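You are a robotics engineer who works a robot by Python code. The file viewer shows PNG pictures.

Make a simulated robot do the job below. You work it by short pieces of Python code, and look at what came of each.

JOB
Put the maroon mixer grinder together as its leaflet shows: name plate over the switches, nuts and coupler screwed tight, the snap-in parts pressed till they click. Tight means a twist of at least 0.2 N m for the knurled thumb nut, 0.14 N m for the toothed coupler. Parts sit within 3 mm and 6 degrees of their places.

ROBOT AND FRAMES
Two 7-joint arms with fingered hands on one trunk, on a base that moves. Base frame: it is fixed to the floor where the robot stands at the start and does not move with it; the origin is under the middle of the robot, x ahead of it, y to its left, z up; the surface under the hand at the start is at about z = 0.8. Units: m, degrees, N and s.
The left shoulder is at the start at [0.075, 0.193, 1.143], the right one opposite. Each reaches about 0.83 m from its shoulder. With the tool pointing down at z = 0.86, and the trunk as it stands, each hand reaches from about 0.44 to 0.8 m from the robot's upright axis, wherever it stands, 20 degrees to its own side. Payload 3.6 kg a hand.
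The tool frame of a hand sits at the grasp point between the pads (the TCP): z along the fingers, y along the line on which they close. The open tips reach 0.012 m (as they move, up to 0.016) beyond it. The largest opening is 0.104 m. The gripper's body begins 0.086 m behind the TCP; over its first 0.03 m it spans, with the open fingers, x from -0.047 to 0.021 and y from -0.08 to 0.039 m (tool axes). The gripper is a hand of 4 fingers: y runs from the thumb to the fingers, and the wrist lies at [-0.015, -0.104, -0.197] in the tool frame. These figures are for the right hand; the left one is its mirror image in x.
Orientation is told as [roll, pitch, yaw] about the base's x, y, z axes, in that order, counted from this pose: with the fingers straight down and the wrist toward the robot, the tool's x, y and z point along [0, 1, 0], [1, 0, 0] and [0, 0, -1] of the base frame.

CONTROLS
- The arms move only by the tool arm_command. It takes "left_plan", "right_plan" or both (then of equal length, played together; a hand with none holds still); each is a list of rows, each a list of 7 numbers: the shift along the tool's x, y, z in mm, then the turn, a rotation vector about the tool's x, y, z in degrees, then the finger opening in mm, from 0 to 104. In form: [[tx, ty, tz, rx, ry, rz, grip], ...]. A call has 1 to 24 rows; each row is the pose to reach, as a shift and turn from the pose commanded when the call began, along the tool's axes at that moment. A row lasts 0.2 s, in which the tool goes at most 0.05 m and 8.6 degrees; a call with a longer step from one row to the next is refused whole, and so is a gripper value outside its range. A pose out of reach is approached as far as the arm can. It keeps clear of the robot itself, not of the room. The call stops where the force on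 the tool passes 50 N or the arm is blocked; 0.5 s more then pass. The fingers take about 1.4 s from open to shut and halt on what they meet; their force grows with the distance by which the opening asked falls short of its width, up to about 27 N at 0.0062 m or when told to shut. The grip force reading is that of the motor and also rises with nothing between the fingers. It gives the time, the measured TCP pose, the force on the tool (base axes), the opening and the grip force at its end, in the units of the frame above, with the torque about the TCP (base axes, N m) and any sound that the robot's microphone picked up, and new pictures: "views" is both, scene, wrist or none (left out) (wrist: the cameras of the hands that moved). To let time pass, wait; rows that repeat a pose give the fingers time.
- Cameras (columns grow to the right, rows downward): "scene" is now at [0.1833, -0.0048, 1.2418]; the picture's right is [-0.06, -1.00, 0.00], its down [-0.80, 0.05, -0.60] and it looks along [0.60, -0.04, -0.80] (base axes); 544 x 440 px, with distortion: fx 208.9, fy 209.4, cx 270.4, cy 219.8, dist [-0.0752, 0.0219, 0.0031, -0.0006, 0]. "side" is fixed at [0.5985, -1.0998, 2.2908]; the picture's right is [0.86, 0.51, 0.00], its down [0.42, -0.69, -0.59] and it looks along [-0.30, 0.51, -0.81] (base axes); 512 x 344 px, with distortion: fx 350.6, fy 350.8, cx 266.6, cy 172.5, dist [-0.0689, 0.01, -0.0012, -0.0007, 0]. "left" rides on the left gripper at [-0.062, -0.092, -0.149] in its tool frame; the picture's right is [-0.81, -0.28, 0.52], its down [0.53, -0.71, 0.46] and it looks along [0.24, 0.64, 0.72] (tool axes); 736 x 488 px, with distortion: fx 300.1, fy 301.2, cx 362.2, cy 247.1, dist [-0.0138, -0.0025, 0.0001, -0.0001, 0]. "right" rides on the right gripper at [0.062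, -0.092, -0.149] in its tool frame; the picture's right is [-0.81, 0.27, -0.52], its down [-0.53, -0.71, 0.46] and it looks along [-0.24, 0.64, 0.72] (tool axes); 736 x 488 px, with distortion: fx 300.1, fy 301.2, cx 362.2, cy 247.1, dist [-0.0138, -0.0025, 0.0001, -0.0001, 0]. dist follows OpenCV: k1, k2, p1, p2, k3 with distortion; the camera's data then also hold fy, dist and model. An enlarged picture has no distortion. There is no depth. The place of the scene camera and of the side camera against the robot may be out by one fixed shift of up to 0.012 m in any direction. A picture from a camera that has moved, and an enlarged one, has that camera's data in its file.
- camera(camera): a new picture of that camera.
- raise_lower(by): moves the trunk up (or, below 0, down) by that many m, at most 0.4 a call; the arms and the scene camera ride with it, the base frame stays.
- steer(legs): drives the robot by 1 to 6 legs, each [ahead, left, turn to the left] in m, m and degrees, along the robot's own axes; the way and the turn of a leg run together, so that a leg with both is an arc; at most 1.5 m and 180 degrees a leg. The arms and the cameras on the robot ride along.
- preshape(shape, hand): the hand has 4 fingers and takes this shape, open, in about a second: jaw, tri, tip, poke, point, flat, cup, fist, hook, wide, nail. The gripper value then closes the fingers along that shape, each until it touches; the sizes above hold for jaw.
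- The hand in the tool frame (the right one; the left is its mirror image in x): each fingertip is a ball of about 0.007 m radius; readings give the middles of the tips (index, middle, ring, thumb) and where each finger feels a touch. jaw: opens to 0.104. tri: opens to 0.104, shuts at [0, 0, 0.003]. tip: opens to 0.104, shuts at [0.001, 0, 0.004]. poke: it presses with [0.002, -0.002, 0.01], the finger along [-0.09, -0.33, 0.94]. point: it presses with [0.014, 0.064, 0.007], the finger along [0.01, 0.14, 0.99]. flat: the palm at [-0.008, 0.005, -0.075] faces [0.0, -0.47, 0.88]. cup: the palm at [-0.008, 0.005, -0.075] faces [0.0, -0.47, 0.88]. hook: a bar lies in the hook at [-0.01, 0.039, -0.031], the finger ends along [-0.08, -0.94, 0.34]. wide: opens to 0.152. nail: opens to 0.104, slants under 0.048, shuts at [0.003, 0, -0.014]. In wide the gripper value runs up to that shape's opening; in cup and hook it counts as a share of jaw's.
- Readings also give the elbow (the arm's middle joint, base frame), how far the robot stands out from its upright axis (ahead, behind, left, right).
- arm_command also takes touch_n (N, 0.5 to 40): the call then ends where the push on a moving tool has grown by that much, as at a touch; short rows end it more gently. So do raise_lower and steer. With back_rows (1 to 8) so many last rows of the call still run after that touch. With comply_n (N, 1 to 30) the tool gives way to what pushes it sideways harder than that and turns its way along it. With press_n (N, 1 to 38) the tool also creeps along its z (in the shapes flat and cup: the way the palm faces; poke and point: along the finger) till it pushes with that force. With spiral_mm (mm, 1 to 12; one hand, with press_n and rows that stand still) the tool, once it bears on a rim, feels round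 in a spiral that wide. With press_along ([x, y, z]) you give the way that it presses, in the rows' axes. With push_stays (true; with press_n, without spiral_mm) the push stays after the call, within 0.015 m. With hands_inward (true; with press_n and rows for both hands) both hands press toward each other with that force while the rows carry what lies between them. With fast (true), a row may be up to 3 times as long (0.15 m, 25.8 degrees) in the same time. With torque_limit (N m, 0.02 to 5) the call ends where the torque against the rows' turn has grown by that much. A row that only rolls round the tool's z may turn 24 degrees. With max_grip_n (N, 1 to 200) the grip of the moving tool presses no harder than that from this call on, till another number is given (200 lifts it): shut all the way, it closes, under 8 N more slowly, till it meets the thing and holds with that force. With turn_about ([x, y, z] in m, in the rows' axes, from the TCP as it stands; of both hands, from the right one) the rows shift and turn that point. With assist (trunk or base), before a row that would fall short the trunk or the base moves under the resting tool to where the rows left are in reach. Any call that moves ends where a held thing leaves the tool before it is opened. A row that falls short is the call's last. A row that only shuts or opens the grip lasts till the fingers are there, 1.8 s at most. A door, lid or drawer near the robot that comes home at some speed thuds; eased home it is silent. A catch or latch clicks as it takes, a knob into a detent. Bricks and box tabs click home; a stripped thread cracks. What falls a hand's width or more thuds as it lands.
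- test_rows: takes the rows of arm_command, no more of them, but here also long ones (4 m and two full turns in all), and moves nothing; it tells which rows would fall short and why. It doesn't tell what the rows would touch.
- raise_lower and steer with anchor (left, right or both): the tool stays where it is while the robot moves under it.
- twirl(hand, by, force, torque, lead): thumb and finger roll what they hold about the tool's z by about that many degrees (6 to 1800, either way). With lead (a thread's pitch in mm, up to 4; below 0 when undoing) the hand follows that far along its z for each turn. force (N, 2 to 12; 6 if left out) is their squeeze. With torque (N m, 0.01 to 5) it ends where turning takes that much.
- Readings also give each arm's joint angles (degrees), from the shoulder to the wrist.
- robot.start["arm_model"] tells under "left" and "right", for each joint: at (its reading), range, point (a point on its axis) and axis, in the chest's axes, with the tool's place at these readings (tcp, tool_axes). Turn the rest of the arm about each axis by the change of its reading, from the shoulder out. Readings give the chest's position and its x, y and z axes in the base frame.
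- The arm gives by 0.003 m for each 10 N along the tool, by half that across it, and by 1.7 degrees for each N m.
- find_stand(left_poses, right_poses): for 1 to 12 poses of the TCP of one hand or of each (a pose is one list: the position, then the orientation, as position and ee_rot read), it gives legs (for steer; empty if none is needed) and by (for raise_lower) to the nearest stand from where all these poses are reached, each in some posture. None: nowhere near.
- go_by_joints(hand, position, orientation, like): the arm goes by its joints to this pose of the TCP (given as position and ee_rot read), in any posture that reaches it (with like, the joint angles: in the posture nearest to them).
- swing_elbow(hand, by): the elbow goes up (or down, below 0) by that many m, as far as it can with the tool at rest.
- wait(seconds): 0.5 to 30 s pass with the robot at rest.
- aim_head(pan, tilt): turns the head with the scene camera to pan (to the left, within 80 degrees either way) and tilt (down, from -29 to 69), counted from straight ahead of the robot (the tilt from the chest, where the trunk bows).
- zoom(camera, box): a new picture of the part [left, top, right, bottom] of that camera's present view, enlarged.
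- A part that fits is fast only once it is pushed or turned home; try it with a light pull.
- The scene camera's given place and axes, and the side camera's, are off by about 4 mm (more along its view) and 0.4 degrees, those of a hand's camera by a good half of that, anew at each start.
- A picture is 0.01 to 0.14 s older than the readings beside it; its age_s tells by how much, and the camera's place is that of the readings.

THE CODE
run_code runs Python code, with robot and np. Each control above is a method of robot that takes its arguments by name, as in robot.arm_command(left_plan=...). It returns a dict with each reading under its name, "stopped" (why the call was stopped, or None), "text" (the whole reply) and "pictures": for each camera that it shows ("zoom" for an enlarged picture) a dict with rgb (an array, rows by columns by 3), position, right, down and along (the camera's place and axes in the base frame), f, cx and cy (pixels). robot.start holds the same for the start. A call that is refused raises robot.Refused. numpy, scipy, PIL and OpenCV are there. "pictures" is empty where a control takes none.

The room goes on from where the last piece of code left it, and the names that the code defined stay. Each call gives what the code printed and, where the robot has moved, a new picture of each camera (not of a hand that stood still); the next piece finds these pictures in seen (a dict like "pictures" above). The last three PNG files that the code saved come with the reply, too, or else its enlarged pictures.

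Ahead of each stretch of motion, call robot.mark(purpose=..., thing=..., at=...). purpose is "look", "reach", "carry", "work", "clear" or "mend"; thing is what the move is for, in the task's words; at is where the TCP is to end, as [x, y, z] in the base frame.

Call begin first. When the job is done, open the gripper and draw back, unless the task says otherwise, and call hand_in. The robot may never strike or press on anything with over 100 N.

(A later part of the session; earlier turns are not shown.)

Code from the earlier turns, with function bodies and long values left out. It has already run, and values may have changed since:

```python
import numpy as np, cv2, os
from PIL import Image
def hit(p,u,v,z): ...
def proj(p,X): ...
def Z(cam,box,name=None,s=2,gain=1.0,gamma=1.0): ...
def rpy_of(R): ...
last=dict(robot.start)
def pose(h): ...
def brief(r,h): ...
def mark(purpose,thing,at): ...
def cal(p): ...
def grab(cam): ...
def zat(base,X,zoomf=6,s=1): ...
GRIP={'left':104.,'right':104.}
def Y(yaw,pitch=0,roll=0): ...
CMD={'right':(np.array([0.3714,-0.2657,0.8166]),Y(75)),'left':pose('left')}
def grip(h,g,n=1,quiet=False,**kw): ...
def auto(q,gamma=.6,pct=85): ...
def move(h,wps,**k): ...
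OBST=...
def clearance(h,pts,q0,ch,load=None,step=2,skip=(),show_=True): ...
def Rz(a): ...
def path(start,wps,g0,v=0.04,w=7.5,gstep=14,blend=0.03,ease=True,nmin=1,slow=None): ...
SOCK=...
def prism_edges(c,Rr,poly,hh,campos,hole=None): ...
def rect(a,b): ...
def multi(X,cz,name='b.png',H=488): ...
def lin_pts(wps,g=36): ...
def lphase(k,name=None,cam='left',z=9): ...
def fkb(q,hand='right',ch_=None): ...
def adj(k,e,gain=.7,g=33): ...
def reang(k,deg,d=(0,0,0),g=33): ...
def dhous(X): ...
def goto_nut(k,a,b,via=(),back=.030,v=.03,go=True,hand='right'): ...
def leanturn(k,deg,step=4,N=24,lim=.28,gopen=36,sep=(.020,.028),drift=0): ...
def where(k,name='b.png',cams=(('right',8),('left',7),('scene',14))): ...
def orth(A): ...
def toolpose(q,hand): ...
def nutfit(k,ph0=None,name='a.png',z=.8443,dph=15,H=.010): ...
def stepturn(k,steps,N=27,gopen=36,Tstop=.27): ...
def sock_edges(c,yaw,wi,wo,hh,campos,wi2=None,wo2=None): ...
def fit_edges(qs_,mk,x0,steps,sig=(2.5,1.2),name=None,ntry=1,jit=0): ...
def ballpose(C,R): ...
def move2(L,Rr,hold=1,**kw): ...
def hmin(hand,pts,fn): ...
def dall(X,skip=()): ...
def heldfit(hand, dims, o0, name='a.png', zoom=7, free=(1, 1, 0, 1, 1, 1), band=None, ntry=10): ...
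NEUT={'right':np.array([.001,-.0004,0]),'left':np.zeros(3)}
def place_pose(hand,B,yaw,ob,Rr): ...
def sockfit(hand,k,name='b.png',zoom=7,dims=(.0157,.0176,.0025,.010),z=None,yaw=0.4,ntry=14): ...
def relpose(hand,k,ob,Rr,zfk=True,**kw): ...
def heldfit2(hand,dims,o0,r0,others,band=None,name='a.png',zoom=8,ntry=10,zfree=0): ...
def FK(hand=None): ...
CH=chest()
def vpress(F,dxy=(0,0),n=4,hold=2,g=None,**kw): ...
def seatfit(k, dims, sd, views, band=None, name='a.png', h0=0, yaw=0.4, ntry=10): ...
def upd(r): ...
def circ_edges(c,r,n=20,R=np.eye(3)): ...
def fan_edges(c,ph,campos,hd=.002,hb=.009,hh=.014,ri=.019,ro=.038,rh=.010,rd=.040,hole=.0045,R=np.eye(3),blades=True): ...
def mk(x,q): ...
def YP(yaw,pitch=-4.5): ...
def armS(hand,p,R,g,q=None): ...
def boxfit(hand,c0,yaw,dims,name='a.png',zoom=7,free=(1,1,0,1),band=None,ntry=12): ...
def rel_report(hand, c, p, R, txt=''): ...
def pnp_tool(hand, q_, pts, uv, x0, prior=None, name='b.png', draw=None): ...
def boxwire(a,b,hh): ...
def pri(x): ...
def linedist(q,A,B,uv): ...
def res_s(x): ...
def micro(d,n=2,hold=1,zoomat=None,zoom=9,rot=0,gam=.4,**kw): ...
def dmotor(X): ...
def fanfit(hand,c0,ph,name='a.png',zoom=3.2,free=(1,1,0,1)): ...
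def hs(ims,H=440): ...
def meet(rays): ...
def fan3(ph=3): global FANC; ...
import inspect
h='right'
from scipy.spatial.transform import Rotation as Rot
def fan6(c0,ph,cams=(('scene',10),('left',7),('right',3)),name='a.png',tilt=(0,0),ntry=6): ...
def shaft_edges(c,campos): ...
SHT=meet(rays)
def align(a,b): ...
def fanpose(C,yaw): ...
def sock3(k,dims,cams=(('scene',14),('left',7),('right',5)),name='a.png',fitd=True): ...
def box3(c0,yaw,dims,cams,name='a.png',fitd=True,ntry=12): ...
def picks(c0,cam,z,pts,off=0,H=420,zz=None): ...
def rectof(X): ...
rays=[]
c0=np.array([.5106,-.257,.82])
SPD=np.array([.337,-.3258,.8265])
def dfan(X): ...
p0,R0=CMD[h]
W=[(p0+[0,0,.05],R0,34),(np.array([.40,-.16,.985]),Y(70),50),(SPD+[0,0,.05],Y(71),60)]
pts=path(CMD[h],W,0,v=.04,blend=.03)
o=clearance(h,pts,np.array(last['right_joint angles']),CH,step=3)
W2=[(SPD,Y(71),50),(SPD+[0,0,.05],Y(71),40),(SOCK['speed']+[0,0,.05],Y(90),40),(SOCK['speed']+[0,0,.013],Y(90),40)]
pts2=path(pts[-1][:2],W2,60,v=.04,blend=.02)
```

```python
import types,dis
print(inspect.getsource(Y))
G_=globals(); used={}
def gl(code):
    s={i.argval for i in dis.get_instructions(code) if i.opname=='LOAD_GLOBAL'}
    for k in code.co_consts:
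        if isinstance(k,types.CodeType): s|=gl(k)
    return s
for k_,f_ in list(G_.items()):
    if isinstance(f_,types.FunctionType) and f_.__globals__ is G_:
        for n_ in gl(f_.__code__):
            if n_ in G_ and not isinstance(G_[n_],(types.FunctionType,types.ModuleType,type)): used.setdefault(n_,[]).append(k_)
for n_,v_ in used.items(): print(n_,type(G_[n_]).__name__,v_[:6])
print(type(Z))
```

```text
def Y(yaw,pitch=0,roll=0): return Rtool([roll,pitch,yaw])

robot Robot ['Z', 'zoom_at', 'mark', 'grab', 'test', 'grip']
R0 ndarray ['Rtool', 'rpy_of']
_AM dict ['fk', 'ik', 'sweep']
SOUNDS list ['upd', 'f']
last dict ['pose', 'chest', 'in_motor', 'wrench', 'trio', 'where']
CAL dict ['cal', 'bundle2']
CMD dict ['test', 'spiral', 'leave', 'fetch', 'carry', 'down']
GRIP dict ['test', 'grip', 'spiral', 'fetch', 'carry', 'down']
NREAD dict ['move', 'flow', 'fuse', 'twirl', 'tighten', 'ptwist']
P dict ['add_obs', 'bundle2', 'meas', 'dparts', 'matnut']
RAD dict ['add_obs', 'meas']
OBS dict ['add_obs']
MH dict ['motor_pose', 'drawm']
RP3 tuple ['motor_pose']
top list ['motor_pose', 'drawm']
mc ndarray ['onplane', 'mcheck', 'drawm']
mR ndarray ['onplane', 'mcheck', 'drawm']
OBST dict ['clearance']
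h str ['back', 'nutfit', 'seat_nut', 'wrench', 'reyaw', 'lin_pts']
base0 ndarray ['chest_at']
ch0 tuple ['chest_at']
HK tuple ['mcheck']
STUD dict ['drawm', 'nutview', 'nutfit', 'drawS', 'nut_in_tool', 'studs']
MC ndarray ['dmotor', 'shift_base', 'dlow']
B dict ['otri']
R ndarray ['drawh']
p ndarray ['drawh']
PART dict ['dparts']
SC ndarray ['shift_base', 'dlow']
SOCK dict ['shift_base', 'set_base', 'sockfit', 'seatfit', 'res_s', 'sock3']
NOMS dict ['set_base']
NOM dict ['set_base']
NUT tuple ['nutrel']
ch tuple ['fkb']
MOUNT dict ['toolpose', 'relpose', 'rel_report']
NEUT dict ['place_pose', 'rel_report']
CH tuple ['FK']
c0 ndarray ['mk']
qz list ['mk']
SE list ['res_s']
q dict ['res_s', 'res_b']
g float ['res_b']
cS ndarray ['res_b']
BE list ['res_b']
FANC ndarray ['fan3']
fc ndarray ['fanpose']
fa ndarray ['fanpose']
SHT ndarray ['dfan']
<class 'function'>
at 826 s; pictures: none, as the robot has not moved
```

```python
R0=np.array([[0,1,0],[1,0,0],[0,0,-1.]]); print(np.round(Y(67),3), rpy_of(pose(h)[1]), last['right_ee_rot'])
print(CH, last['chest position'])
pa,Ra=CMD[h]
W=[(pa+[0,0,.052],Ra,34),(np.array([.41,-.14,.985]),Y(70),50),(SPD+[0,0,.05],Y(71),60)]
pts=path(CMD[h],W,0,v=.04,blend=.015); o=clearance(h,pts,np.array(last['right_joint angles']),CH,step=2)
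W2=[(SPD,Y(71),50),(SPD+[0,0,.05],Y(71),40),(SOCK['speed']+[0,0,.05],Y(90),40),(SOCK['speed']+[0,0,.013],Y(90),40)]
pts2=path(pts[-1][:2],W2,60,v=.04,blend=.02); o2=clearance(h,pts2,o[-1][0],CH,step=3)
```

```text
[[-0.921  0.391  0.   ]
 [ 0.391  0.921  0.   ]
 [ 0.     0.    -1.   ]] [ 6.   2.9 67.1] [6.0, 2.9, 67.1]
(array([ 0.0263, -0.1162,  1.2667]), array([[ 0.9513,  0.0001,  0.3084],
       [-0.0001,  1.    , -0.0001],
       [-0.3084,  0.0001,  0.9513]])) [0.0271, -0.1158, 1.2664]
0 [ 0.445 -0.065  0.94 ] [ 63  18 -52  98  58 -77  -7] e0 m38 elb [ 0.27 -0.39  1.06] fan/tip -33
2 [ 0.443 -0.068  0.977] [ 66  19 -50 101  61 -82  -4] e0 m33 elb [ 0.28 -0.39  1.07] motor/tip 11
4 [ 0.413 -0.134  0.984] [ 59  32 -46 117  63 -80  -8] e0 m27 elb [ 0.24 -0.46  1.07] motor/tip 34
6 [ 0.387 -0.198  0.951] [ 50  45 -42 123  67 -73 -15] e0 m21 elb [ 0.19 -0.51  1.07] fan/tip 63
8 [ 0.363 -0.26   0.915] [ 38  57 -37 123  72 -63 -26] e0 m21 elb [ 0.13 -0.56  1.1 ] fan/pip 116
10 [ 0.341 -0.315  0.883] [ 28  67 -34 121  80 -52 -38] e0 m23 elb [ 0.09 -0.59  1.13] table/pip 102
11 [ 0.337 -0.326  0.876] [ 26  69 -34 120  82 -50 -41] e0 m24 elb [ 0.09 -0.59  1.14] table/pip 96
  min: wall/pip@2 386, back/mcp@0 362, leaf/ringf@0 180, housing/pip@0 223, jar/pip@0 101, table/pip@11 96, motor/tip@0 -1, fan/tip@0 -33, trunk/@5 179 | margin 21 err 0.0
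0 [ 0.337 -0.326  0.857] [ 25  67 -35 117  81 -49 -43] e0 m27 elb [ 0.09 -0.59  1.13] table/pip 76
3 [ 0.337 -0.297  0.876] [ 29  64 -36 121  77 -54 -37] e0 m23 elb [ 0.1  -0.58  1.11] table/pip 96
6 [ 0.337 -0.188  0.875] [ 39  45 -46 121  63 -66 -28] e0 m23 elb [ 0.15 -0.51  1.05] fan/ringf 73
9 [ 0.337 -0.079  0.874] [ 47  26 -55 114  55 -72 -25] e0 m30 elb [ 0.2  -0.43  1.01] fan/mcp 20
12 [ 0.337 -0.039  0.837] [ 46  20 -59 104  53 -68 -30] e0 m40 elb [ 0.2  -0.39  1.  ] fan/palm 16
  min: wall/pip@11 355, back/wrist@12 471, leaf/ringf@12 243, housing/pip@11 194, jar/pip@11 54, table/pip@12 56, motor/ringf@9 44, fan/palm@12 16, trunk/@12 149 | margin 22 err 0.0
at 826 s; pictures: none, as the robot has not moved
```

```python
mark('clear','fan',pa+[0,0,.052])
grip(h,30,quiet=True)
W=[(pa+[0,0,.054],Ra,34),(np.array([.41,-.14,.987]),Y(70),45),(SPD+[0,0,.05],Y(71),45)]
mark('reach','speed switch',SPD)
r=move(h,W,v=.04,blend=.015)
r=upd(robot.preshape(shape='tri',hand=h)); GRIP[h]=104; print(r['right_fingertips'],r['right_width'])
o,m=fan6(np.array([.4425,-.0652,.927]),2,cams=(('scene',8),('left',3.2)),ntry=6)
multi(SPD,(('scene',8),('left',6),('right',2.5)),'c.png',420)
```

```text
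t=829.8 stop=None pos=[0.3365, -0.3259, 0.8751] rot=[0.4, -0.2, 71.1] F=[-0.1, 0.1, 0.4] T=[-0.02, 0.0, -0.03] w=0.0441 g=0.0
   q=[25.8, 68.2, -33.9, 119.2, 82.6, -50.1, -41.4] elbow=[0.0893, -0.5916, 1.1363]
   > right joints allow a turn about the tool's z of: [140.0, -180.0]
   meas-cmd [-0.5 -0.1 -1.4]
[[0.0086, 0.0577, 0.0032], [-0.0089, 0.0519, 0.004], [-0.0253, -0.0078, -0.0555], [-0.0001, -0.0585, 0.0015]] 0.0914
scene [ 0.4442 -0.0642  0.9249] [-0.  -0.4 -2.1] 3.1
left [ 0.4423 -0.0642  0.9268] [-0.2 -0.1 -2. ] 3.29
meet [ 0.4425 -0.0644  0.9269]
at 837 s; pictures: scene, right, side, a.png, c.png
```

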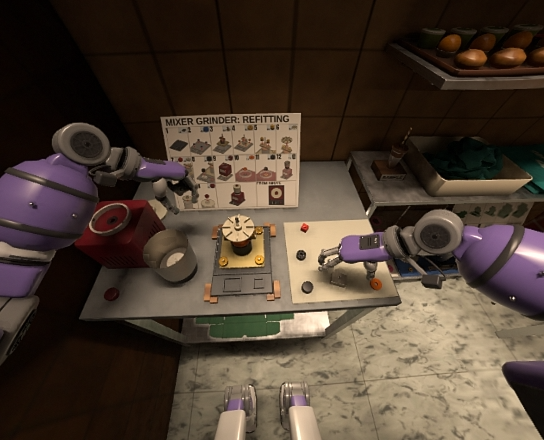

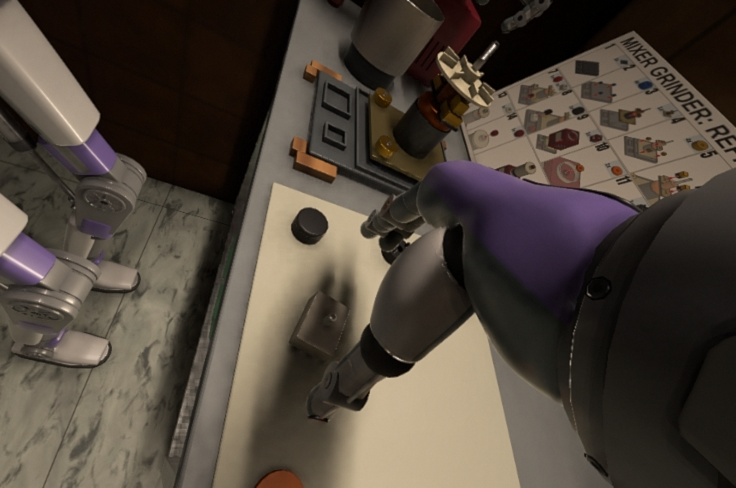

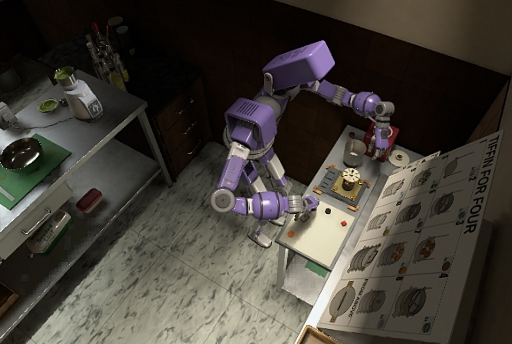

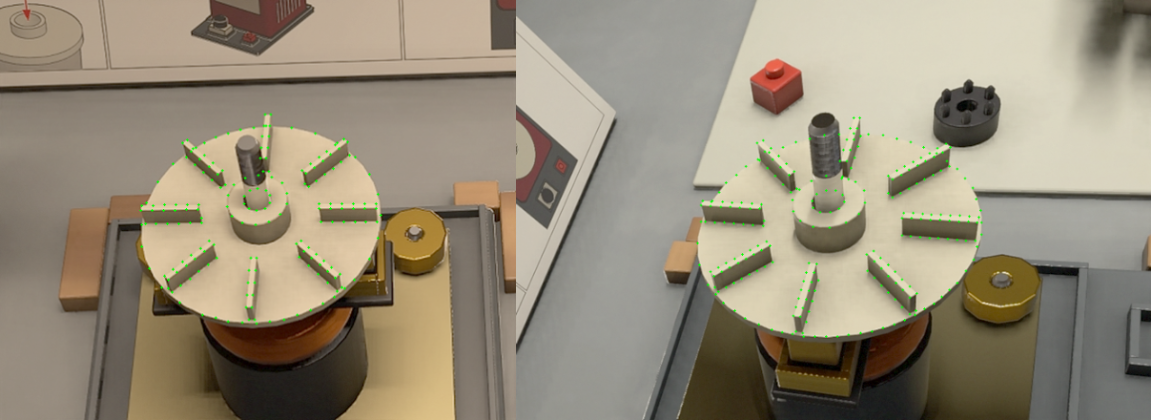

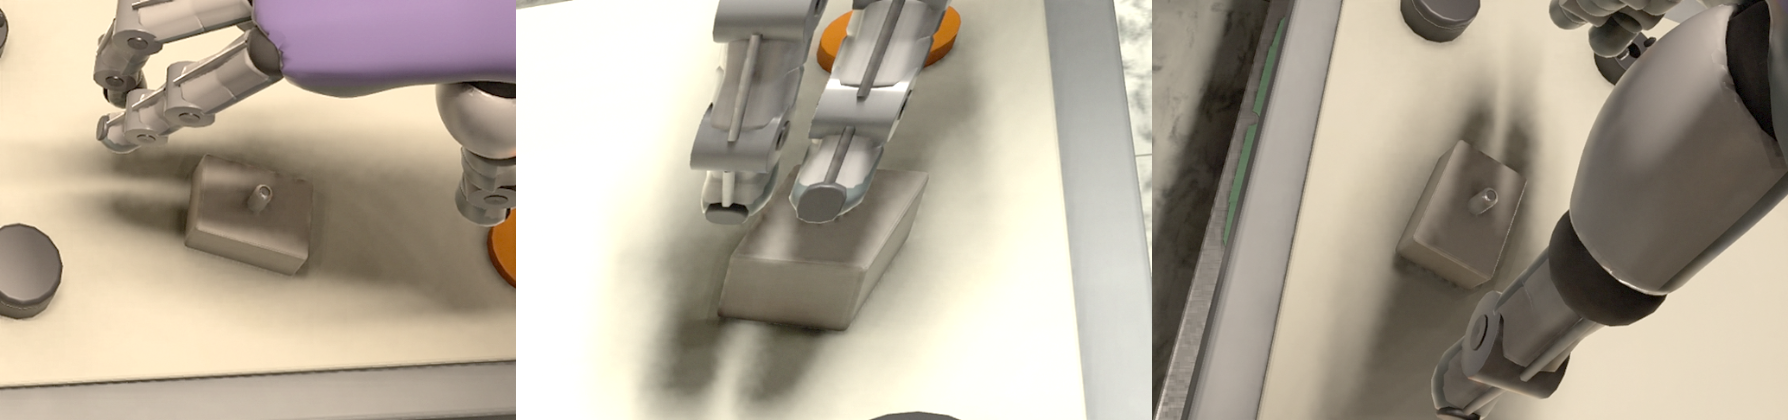

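```python
print(NEUT)
B1=box3(SPD,-19,(29.6,39.6,19.6),(('scene',14),('left',10),('right',5)),'a.png',fitd=False)
e=boxfit(h,SPD,-19,(.0296,.0396,.0196),name='b.png',zoom=5); print(e)
```

```text
{'right': array([ 0.001 , -0.0004,  0.    ]), 'left': array([0., 0., 0.])}
scene [  1.33  -0.78 -20.96  29.6   39.6   19.6 ] 1.51
left [ -0.51   0.01 -20.08  29.6   39.6   19.6 ] 1.75
right [  4.04  -0.41 -21.38  29.6   39.6   19.6 ] 1.58
[ 0.3383 -0.3262  0.8274]
thing - pinch point (base, mm) [  5.3   0.1 -44.9] in tool [-5.4  1.8 44.8] yaw -21.1 rel -92.2 score 1.58 z [0.8762 0.8756 0.8738]
(array([ 0.0053,  0.0001, -0.0449]), -92.15840037012131)
at 844 s; pictures: a.png, b.png
```

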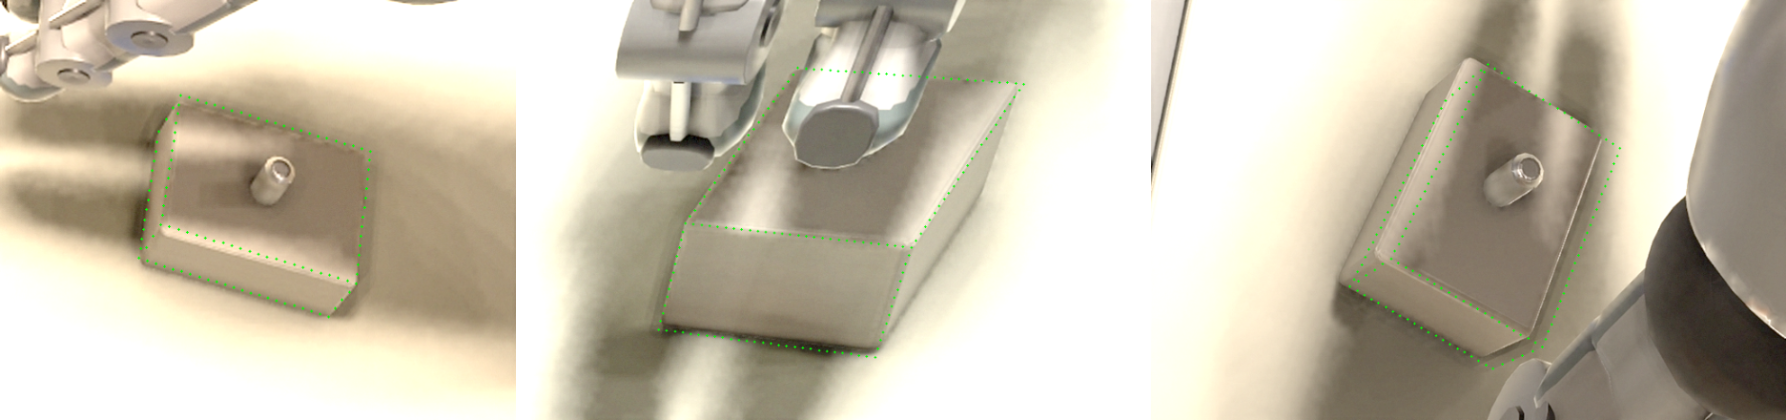

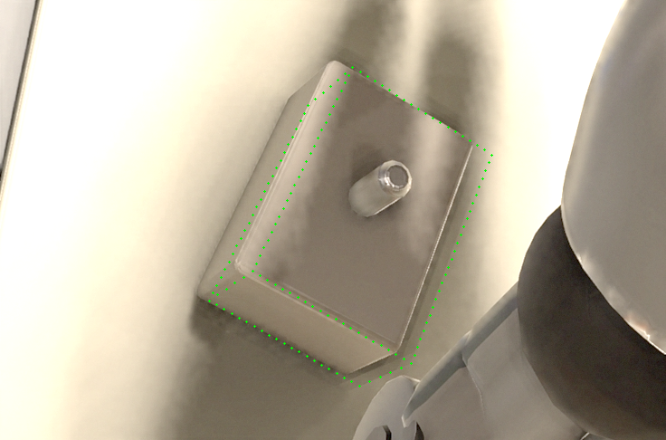

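```python
q_=zat(grab(h),SPD-[0,0,.0098],5); q=cal(q_); pp,Rp=toolpose(q_,h); s_=q['rgb'].shape[0]/440
Xc=np.array([hit(q,u*s_,v*s_,.8265) for u,v in [(332,59),(475,143),(397,353),(234,266)]]); print(rectof(Xc))
e=rel_report(h,Xc.mean(0),pp,Rp)
tgt=np.array([.3372,-.3258,.8268])
CMD[h]=(CMD[h][0],CMD[h][1])
mark('reach','speed switch',tgt)
r=move(h,[(tgt+[0,0,.02],Y(70.5),64),(tgt,Y(70.5),56)],v=.015,gstep=16,hold=1)
print(r['right_fingertips'],r['right_touch'] if 'right_touch' in r else '')
multi(SPD,(('scene',10),('left',7),('right',3)),'c.png',420)
```

```text
(array([ 0.3376, -0.3253,  0.8265]), [29.7, 39.4, 29.6, 39.5], [-19.3, -109.8, 160.7, 70.3])
thing - pinch point (base, mm) [  1.8   1.  -44.9] in tool [-1.7  1.4 44.8]  z [0.8762 0.8756 0.8738]
t=848.7 stop=None pos=[0.3377, -0.3253, 0.8283] rot=[0.1, -0.3, 70.5] F=[0.5, 0.3, -0.6] T=[0.0, 0.0, 0.01] w=0.0549 g=0.1
   q=[23.8, 63.5, -36.5, 113.2, 79.6, -46.9, -45.9] elbow=[0.0826, -0.5791, 1.1121]
   > right joints allow a turn about the tool's z of: [150.0, -210.0]
   meas-cmd [0.5 0.5 1.5]
[[0.009, 0.0336, 0.0039], [-0.0092, 0.0356, 0.0045], [-0.0253, -0.0078, -0.0555], [-0.0003, -0.036, 0.0031]]
at 849 s; pictures: scene, right, side, c.png
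```

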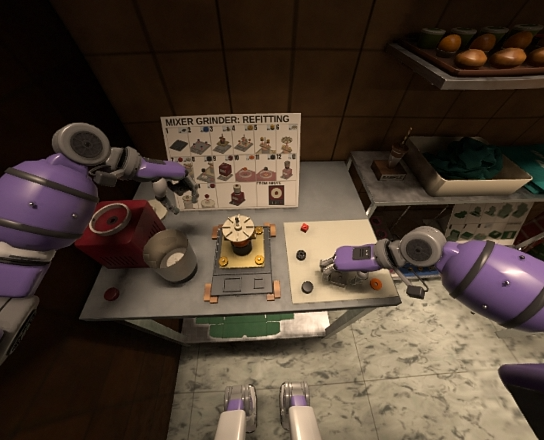

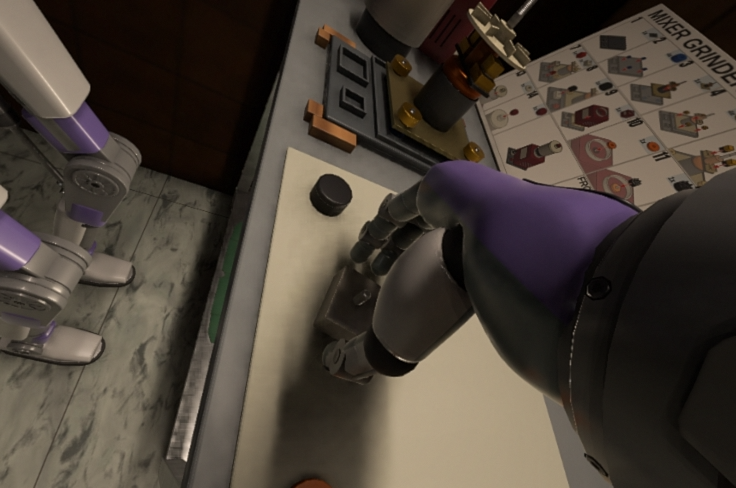

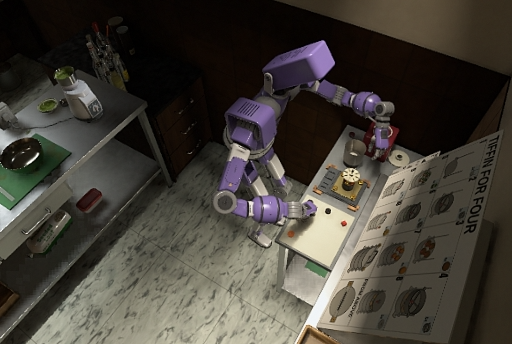

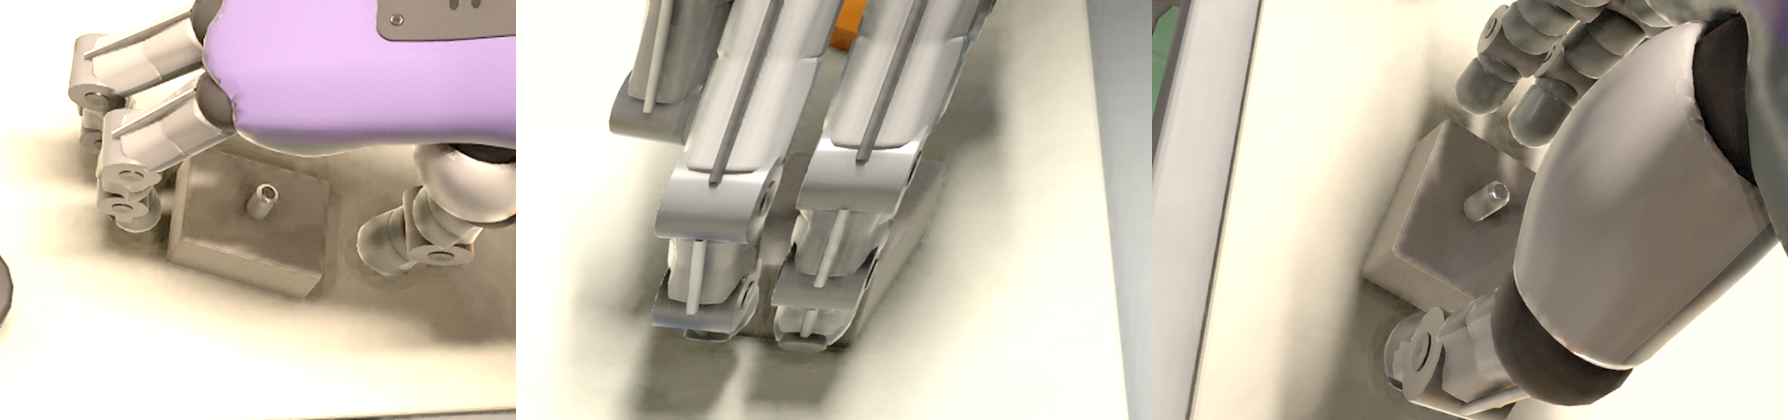

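```python
print(FK())
p,R=pose(h); d=R.T@np.array([0,0,-1.2])
r=upd(robot.arm_command(right_plan=[[*d,0,0,0,50],[*d,0,0,0,0]],max_grip_n=10)); GRIP[h]=0; CMD[h]=(CMD[h][0]+[0,0,-.0012],CMD[h][1])
brief(r,h); print(FK(),r['right_fingertips'])
multi(SPD,(('scene',10),('left',7),('right',4)),'c.png',420)
```

```text
[ 0.3372 -0.3251  0.8269]
t=850.6 stop=None pos=[0.3374, -0.3253, 0.827] rot=[0.1, -0.3, 70.5] F=[-0.7, -0.8, -0.2] T=[0.08, -0.01, 0.0] w=0.036 g=9.8
   q=[23.9, 63.3, -36.6, 112.8, 79.6, -46.9, -46.1] elbow=[0.0839, -0.5813, 1.1099]
   > right_touch: [[0.0077, 0.0202, 0.0034], [-0.0086, 0.0189, 0.0036], -, [0.0002, -0.0197, 0.0031]]
   > right joints allow a turn about the tool's z of: [150.0, -200.0]
[ 0.338  -0.3258  0.8254] [[0.0074, 0.0255, 0.0046], [-0.0095, 0.0238, 0.0035], [-0.0251, -0.0071, -0.0603], [0.0019, -0.0261, 0.003]]
at 851 s; pictures: scene, right, side, c.png
```

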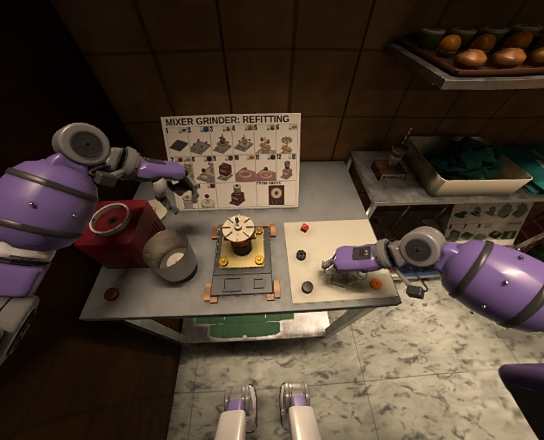

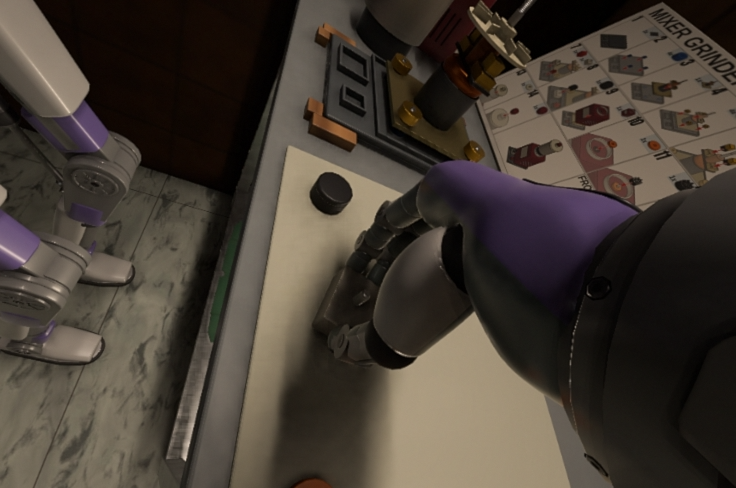

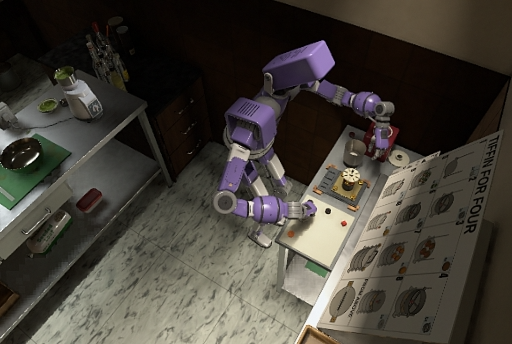

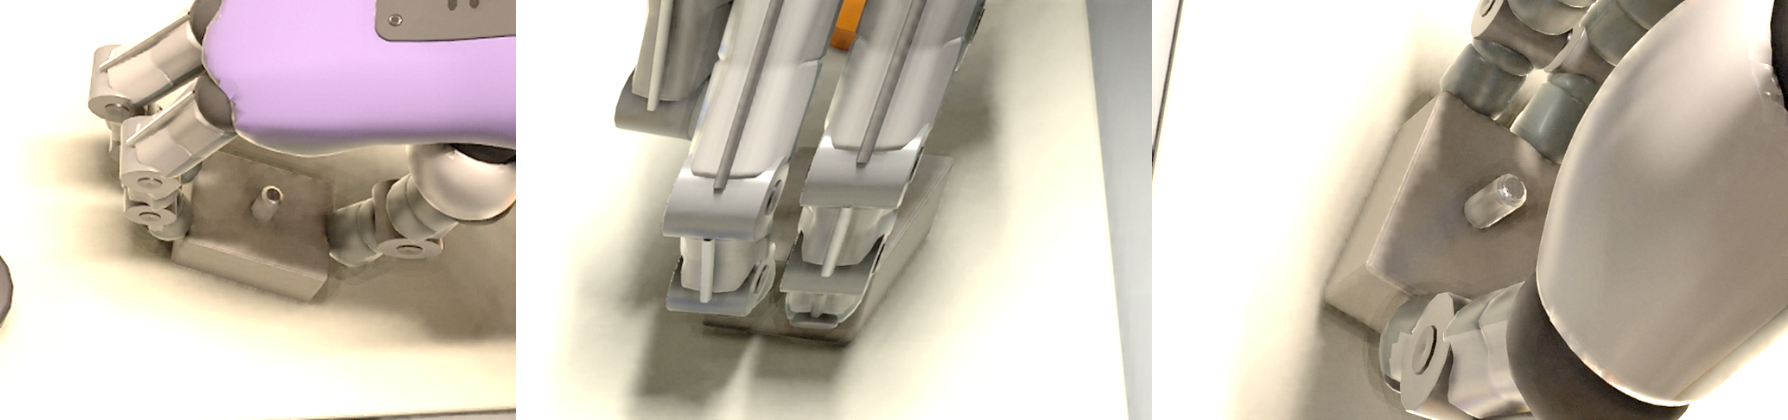

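```python
hov=SOCK['speed']+[0,0,.028]
mark('carry','speed switch',SOCK['speed']+[0,0,.0135])
pa,Ra=CMD[h]
W=[(pa+[0,0,.04],Ra,0),(np.array([.335,-.10,.87]),Y(90),0),(hov+[0,-.004,.012],Y(90),0),(hov,Y(90),0)]
r=move(h,W,v=.03,blend=.02,hold=1)
print(FK(),r['right_fingertips'])
multi(hov-[0,0,.015],(('scene',10),('left',5),('right',3.5)),'c.png',420)
```

```text
t=853.6 stop=None pos=[0.3381, -0.0382, 0.8505] rot=[0.3, 0.3, 90.0] F=[0.1, -0.6, -0.4] T=[-0.01, 0.03, -0.01] w=0.0355 g=10.1
   q=[47.6, 19.2, -58.8, 105.3, 52.9, -70.6, -28.1] elbow=[0.2086, -0.3876, 1.0028]
   > right_touch: [[0.0075, 0.0205, 0.0037], [-0.0086, 0.0186, 0.0047], -, [0.0, -0.02, 0.0032]]
   > right joints allow a turn about the tool's z of: [90.0, -170.0]
   meas-cmd [ 0.8  1.  -1.1]
[ 0.3383 -0.0383  0.8496] [[0.0074, 0.0255, 0.0046], [-0.0095, 0.0238, 0.0035], [-0.0244, -0.0043, -0.0655], [0.0019, -0.0261, 0.003]]
at 854 s; pictures: scene, right, side, c.png
```

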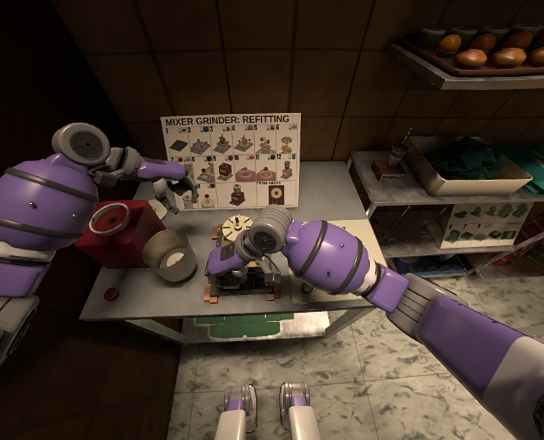

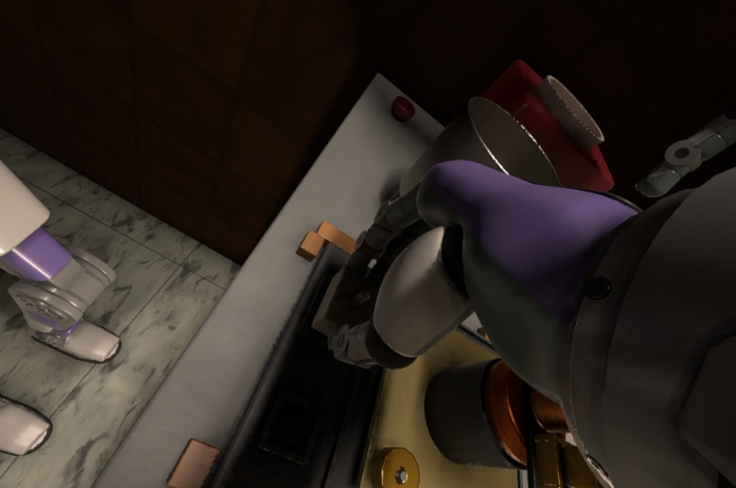

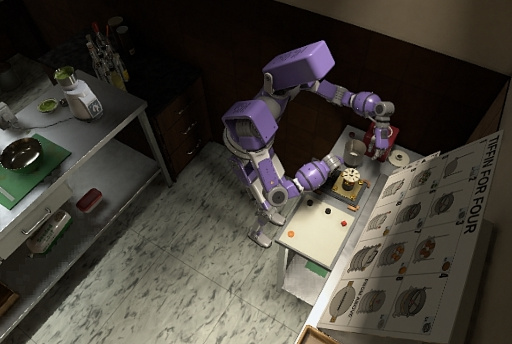

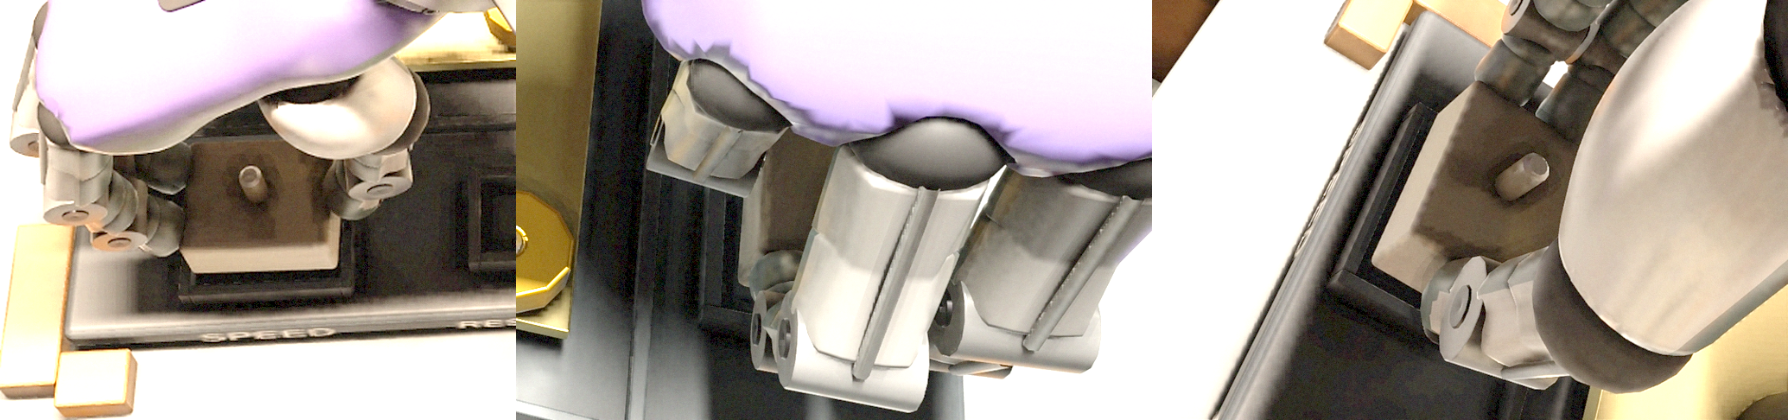

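```python
Cq=np.array([.3375,-.039,.835])
QS=[zat(grab('scene'),Cq,20),zat(grab('right'),Cq,5)]
def big(q,g=.45,H=880): 
    im=auto(cal(q),gamma=g); return cv2.resize(im,(int(im.shape[1]*H/im.shape[0]),H),interpolation=cv2.INTER_CUBIC)
for q_,n_ in zip(QS,('a.png','b.png')): Image.fromarray(big(q_)).save(n_); print(q_['rgb'].shape)
```

```text
(442, 544, 3)
(486, 736, 3)
at 854 s; pictures: a.png, b.png
```

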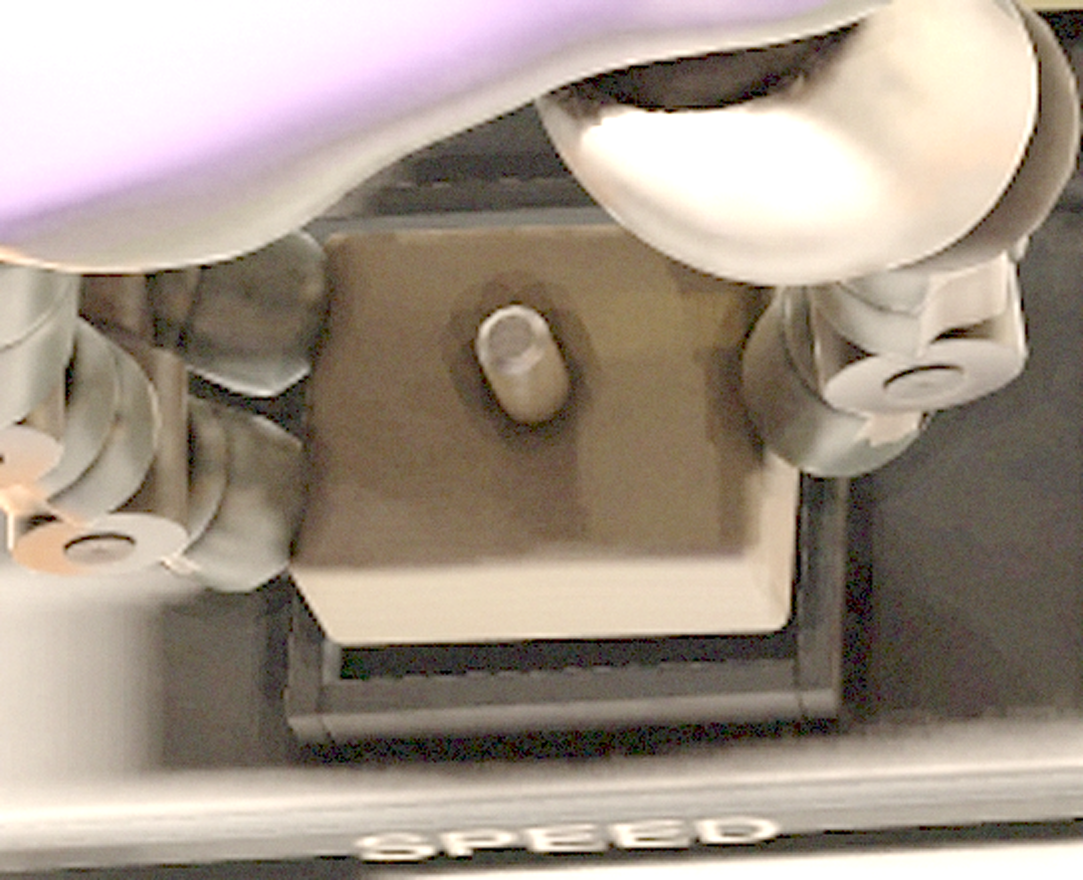

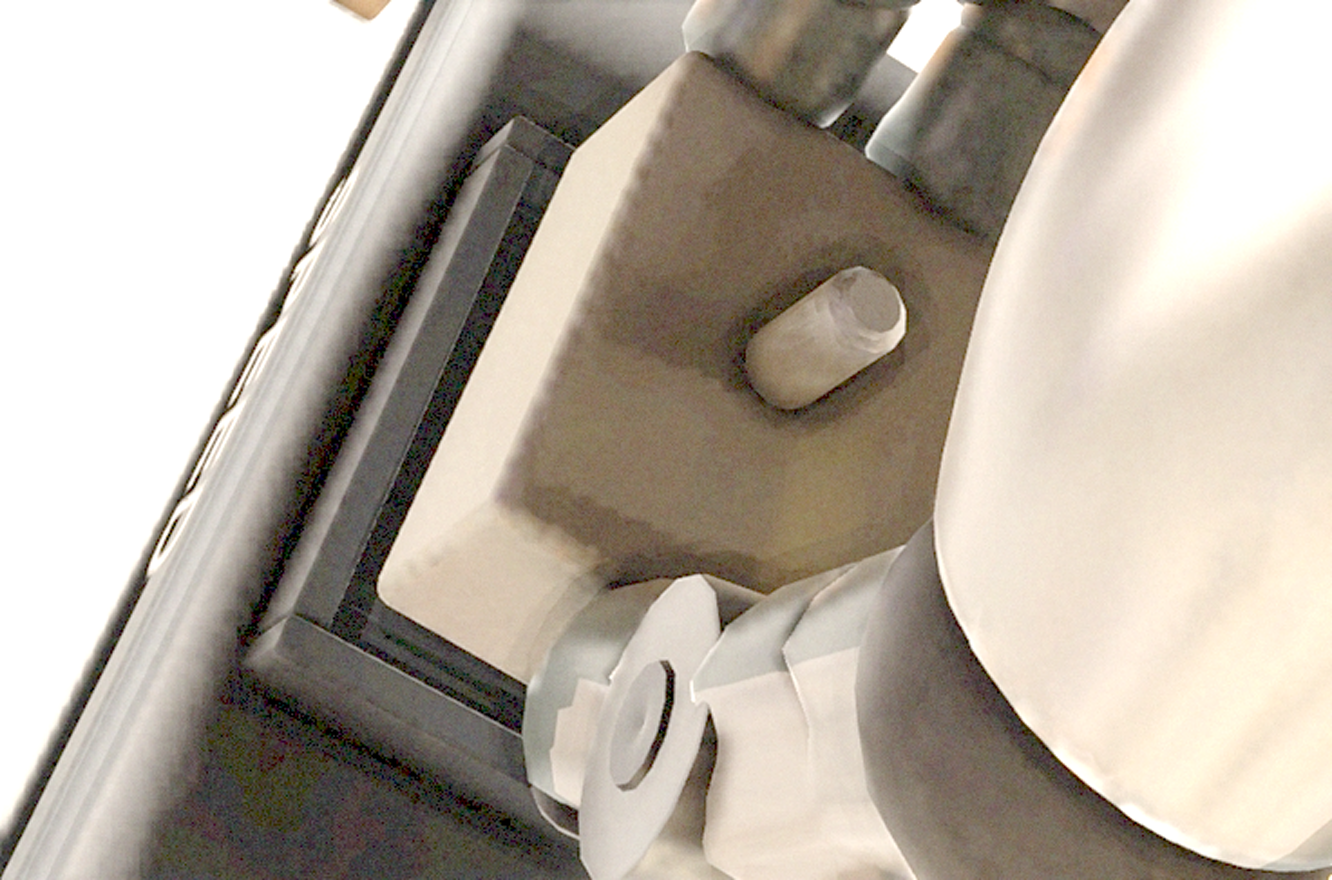

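```python
from scipy.optimize import least_squares
def relfit(QS,obsP,obsS,c0,s0,H=880,tw=3):
    # obsP[i]: list of (point in part mm, px); obsS[i]: same for the seat. part origin = bottom centre
    qs=[cal(q) for q in QS]
    def res(x):
        Rr=Rot.from_rotvec(np.radians(x[3:6])).as_matrix(); c=c0+x[:3]/1000; out=[]
        for i,q in enumerate(qs):
            s=H/q['rgb'].shape[0]; o=x[7+2*i:9+2*i]; mmpx=np.linalg.norm(c-q['position'])/q['f']/s*1000
            for X,px in obsP[i]: out+=list(((proj(q,c+Rr@np.array(X)/1000)[0]+.5)*s-.5-px)*mmpx+o)
            for X,px in obsS[i]: out+=list(((proj(q,s0+Rz(x[6])@np.array(X)/1000)[0]+.5)*s-.5-px)*mmpx+o)
            out+=list(o*.03)
        out+=list(x[3:5]*.02*tw/3)+[x[6]*.1]
        return out
    s=least_squares(res,np.zeros(7+2*len(qs))); x=s.x
    print('part bottom - seat (mm)',np.round((c0-s0)*1000+x[:3],2),'rot',np.round(x[3:6],1),'seat yaw',round(x[6],1),'cam off',np.round(x[7:],1),'rms',round(np.sqrt(np.mean(s.fun**2)),2))
    return (c0-s0)*1000+x[:3],x[3:6]-[0,0,x[6]]
a_,b_=14.8,19.8
oP=[[((-a_,b_,0),(331,648)),((-a_,-b_,0),(791,630)),((-a_,b_,19.8),(289,570)),((a_,b_,19.8),(326,234)),((0,0,32),(511,337))],
    [((-a_,b_,19.8),(693,49)),((-a_,b_,0),(573,150)),((-a_,-b_,0),(374,594)),((-a_,-b_,19.8),(497,500)),((0,0,32),(873,302))]]
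oS=[[((-15.8,20.8,0),(322,683)),((-15.8,-20.8,0),(798,660)),((-18.7,23.6,0),(285,720)),((-18.7,-23.6,0),(836,694))],
    [((-18.7,23.6,0),(519,116)),((-15.8,20.8,0),(534,162)),((-15.8,-20.8,0),(331,630)),((-18.7,-23.6,0),(271,650))]]
d_,r_=relfit(QS,oP,oS,SOCK['speed']+[0,0,.007],SOCK['speed'])
```

```text
part bottom - seat (mm) [-0.57 -1.26  7.04] rot [-1.9 -0.2 -1.3] seat yaw 0.1 cam off [ 0.8 -0.3  2.  -0.4] rms 0.25
at 854 s; pictures: none, as the robot has not moved
```

```python
def adj(d,rv=(0,0,0),about=(0,0,0),n=3,hold=1,**kw):
    p,R=pose(h); f0=FK(); dd=R.T@np.array(d,float); rr=R.T@np.array(rv,float)
    rows=[[*(dd*(i+1)/n),*(rr*(i+1)/n),GRIP[h]] for i in range(n)]; rows+=[rows[-1]]*hold
    if np.any(about): kw['turn_about']=list(about)
    r=upd(robot.arm_command(**{h+'_plan':rows},**kw)); c,Rc=CMD[h]; Rn=Rot.from_rotvec(np.radians(rv)).as_matrix()@Rc
    CMD[h]=(c+np.array(d)/1000+Rc@np.array(about)-Rn@np.array(about),Rn) if not r['stopped'] else (.5*FK()+.5*pose(h)[0],pose(h)[1])
    print('t',r['time_s'],'stop',(r['stopped'] or '')[:30],'moved',np.round((FK()-f0)*1000,1),'fk',np.round(FK(),4),'rot',r[h+'_ee_rot'],'F',r[h+'_wrist_force'],'w',r[h+'_width'],r[h+'_grip_force'])
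    return r
r=adj((.5,1.1,-5.3),(1.6,0,1.4),(0,0,.02))
QS=[zat(grab('scene'),Cq,20),zat(grab('right'),Cq,5)]
for q_,n_ in zip(QS,('a.png','b.png')): Image.fromarray(big(q_)).save(n_)
```

```text
t 854.5 stop  moved [ 0.7  0.9 -5.3] fk [ 0.339  -0.0375  0.8443] rot [0.1, -1.7, 91.2] F [0.3, 0.0, -0.2] w 0.0355 9.4
at 855 s; pictures: scene, right, side, a.png, b.png
```

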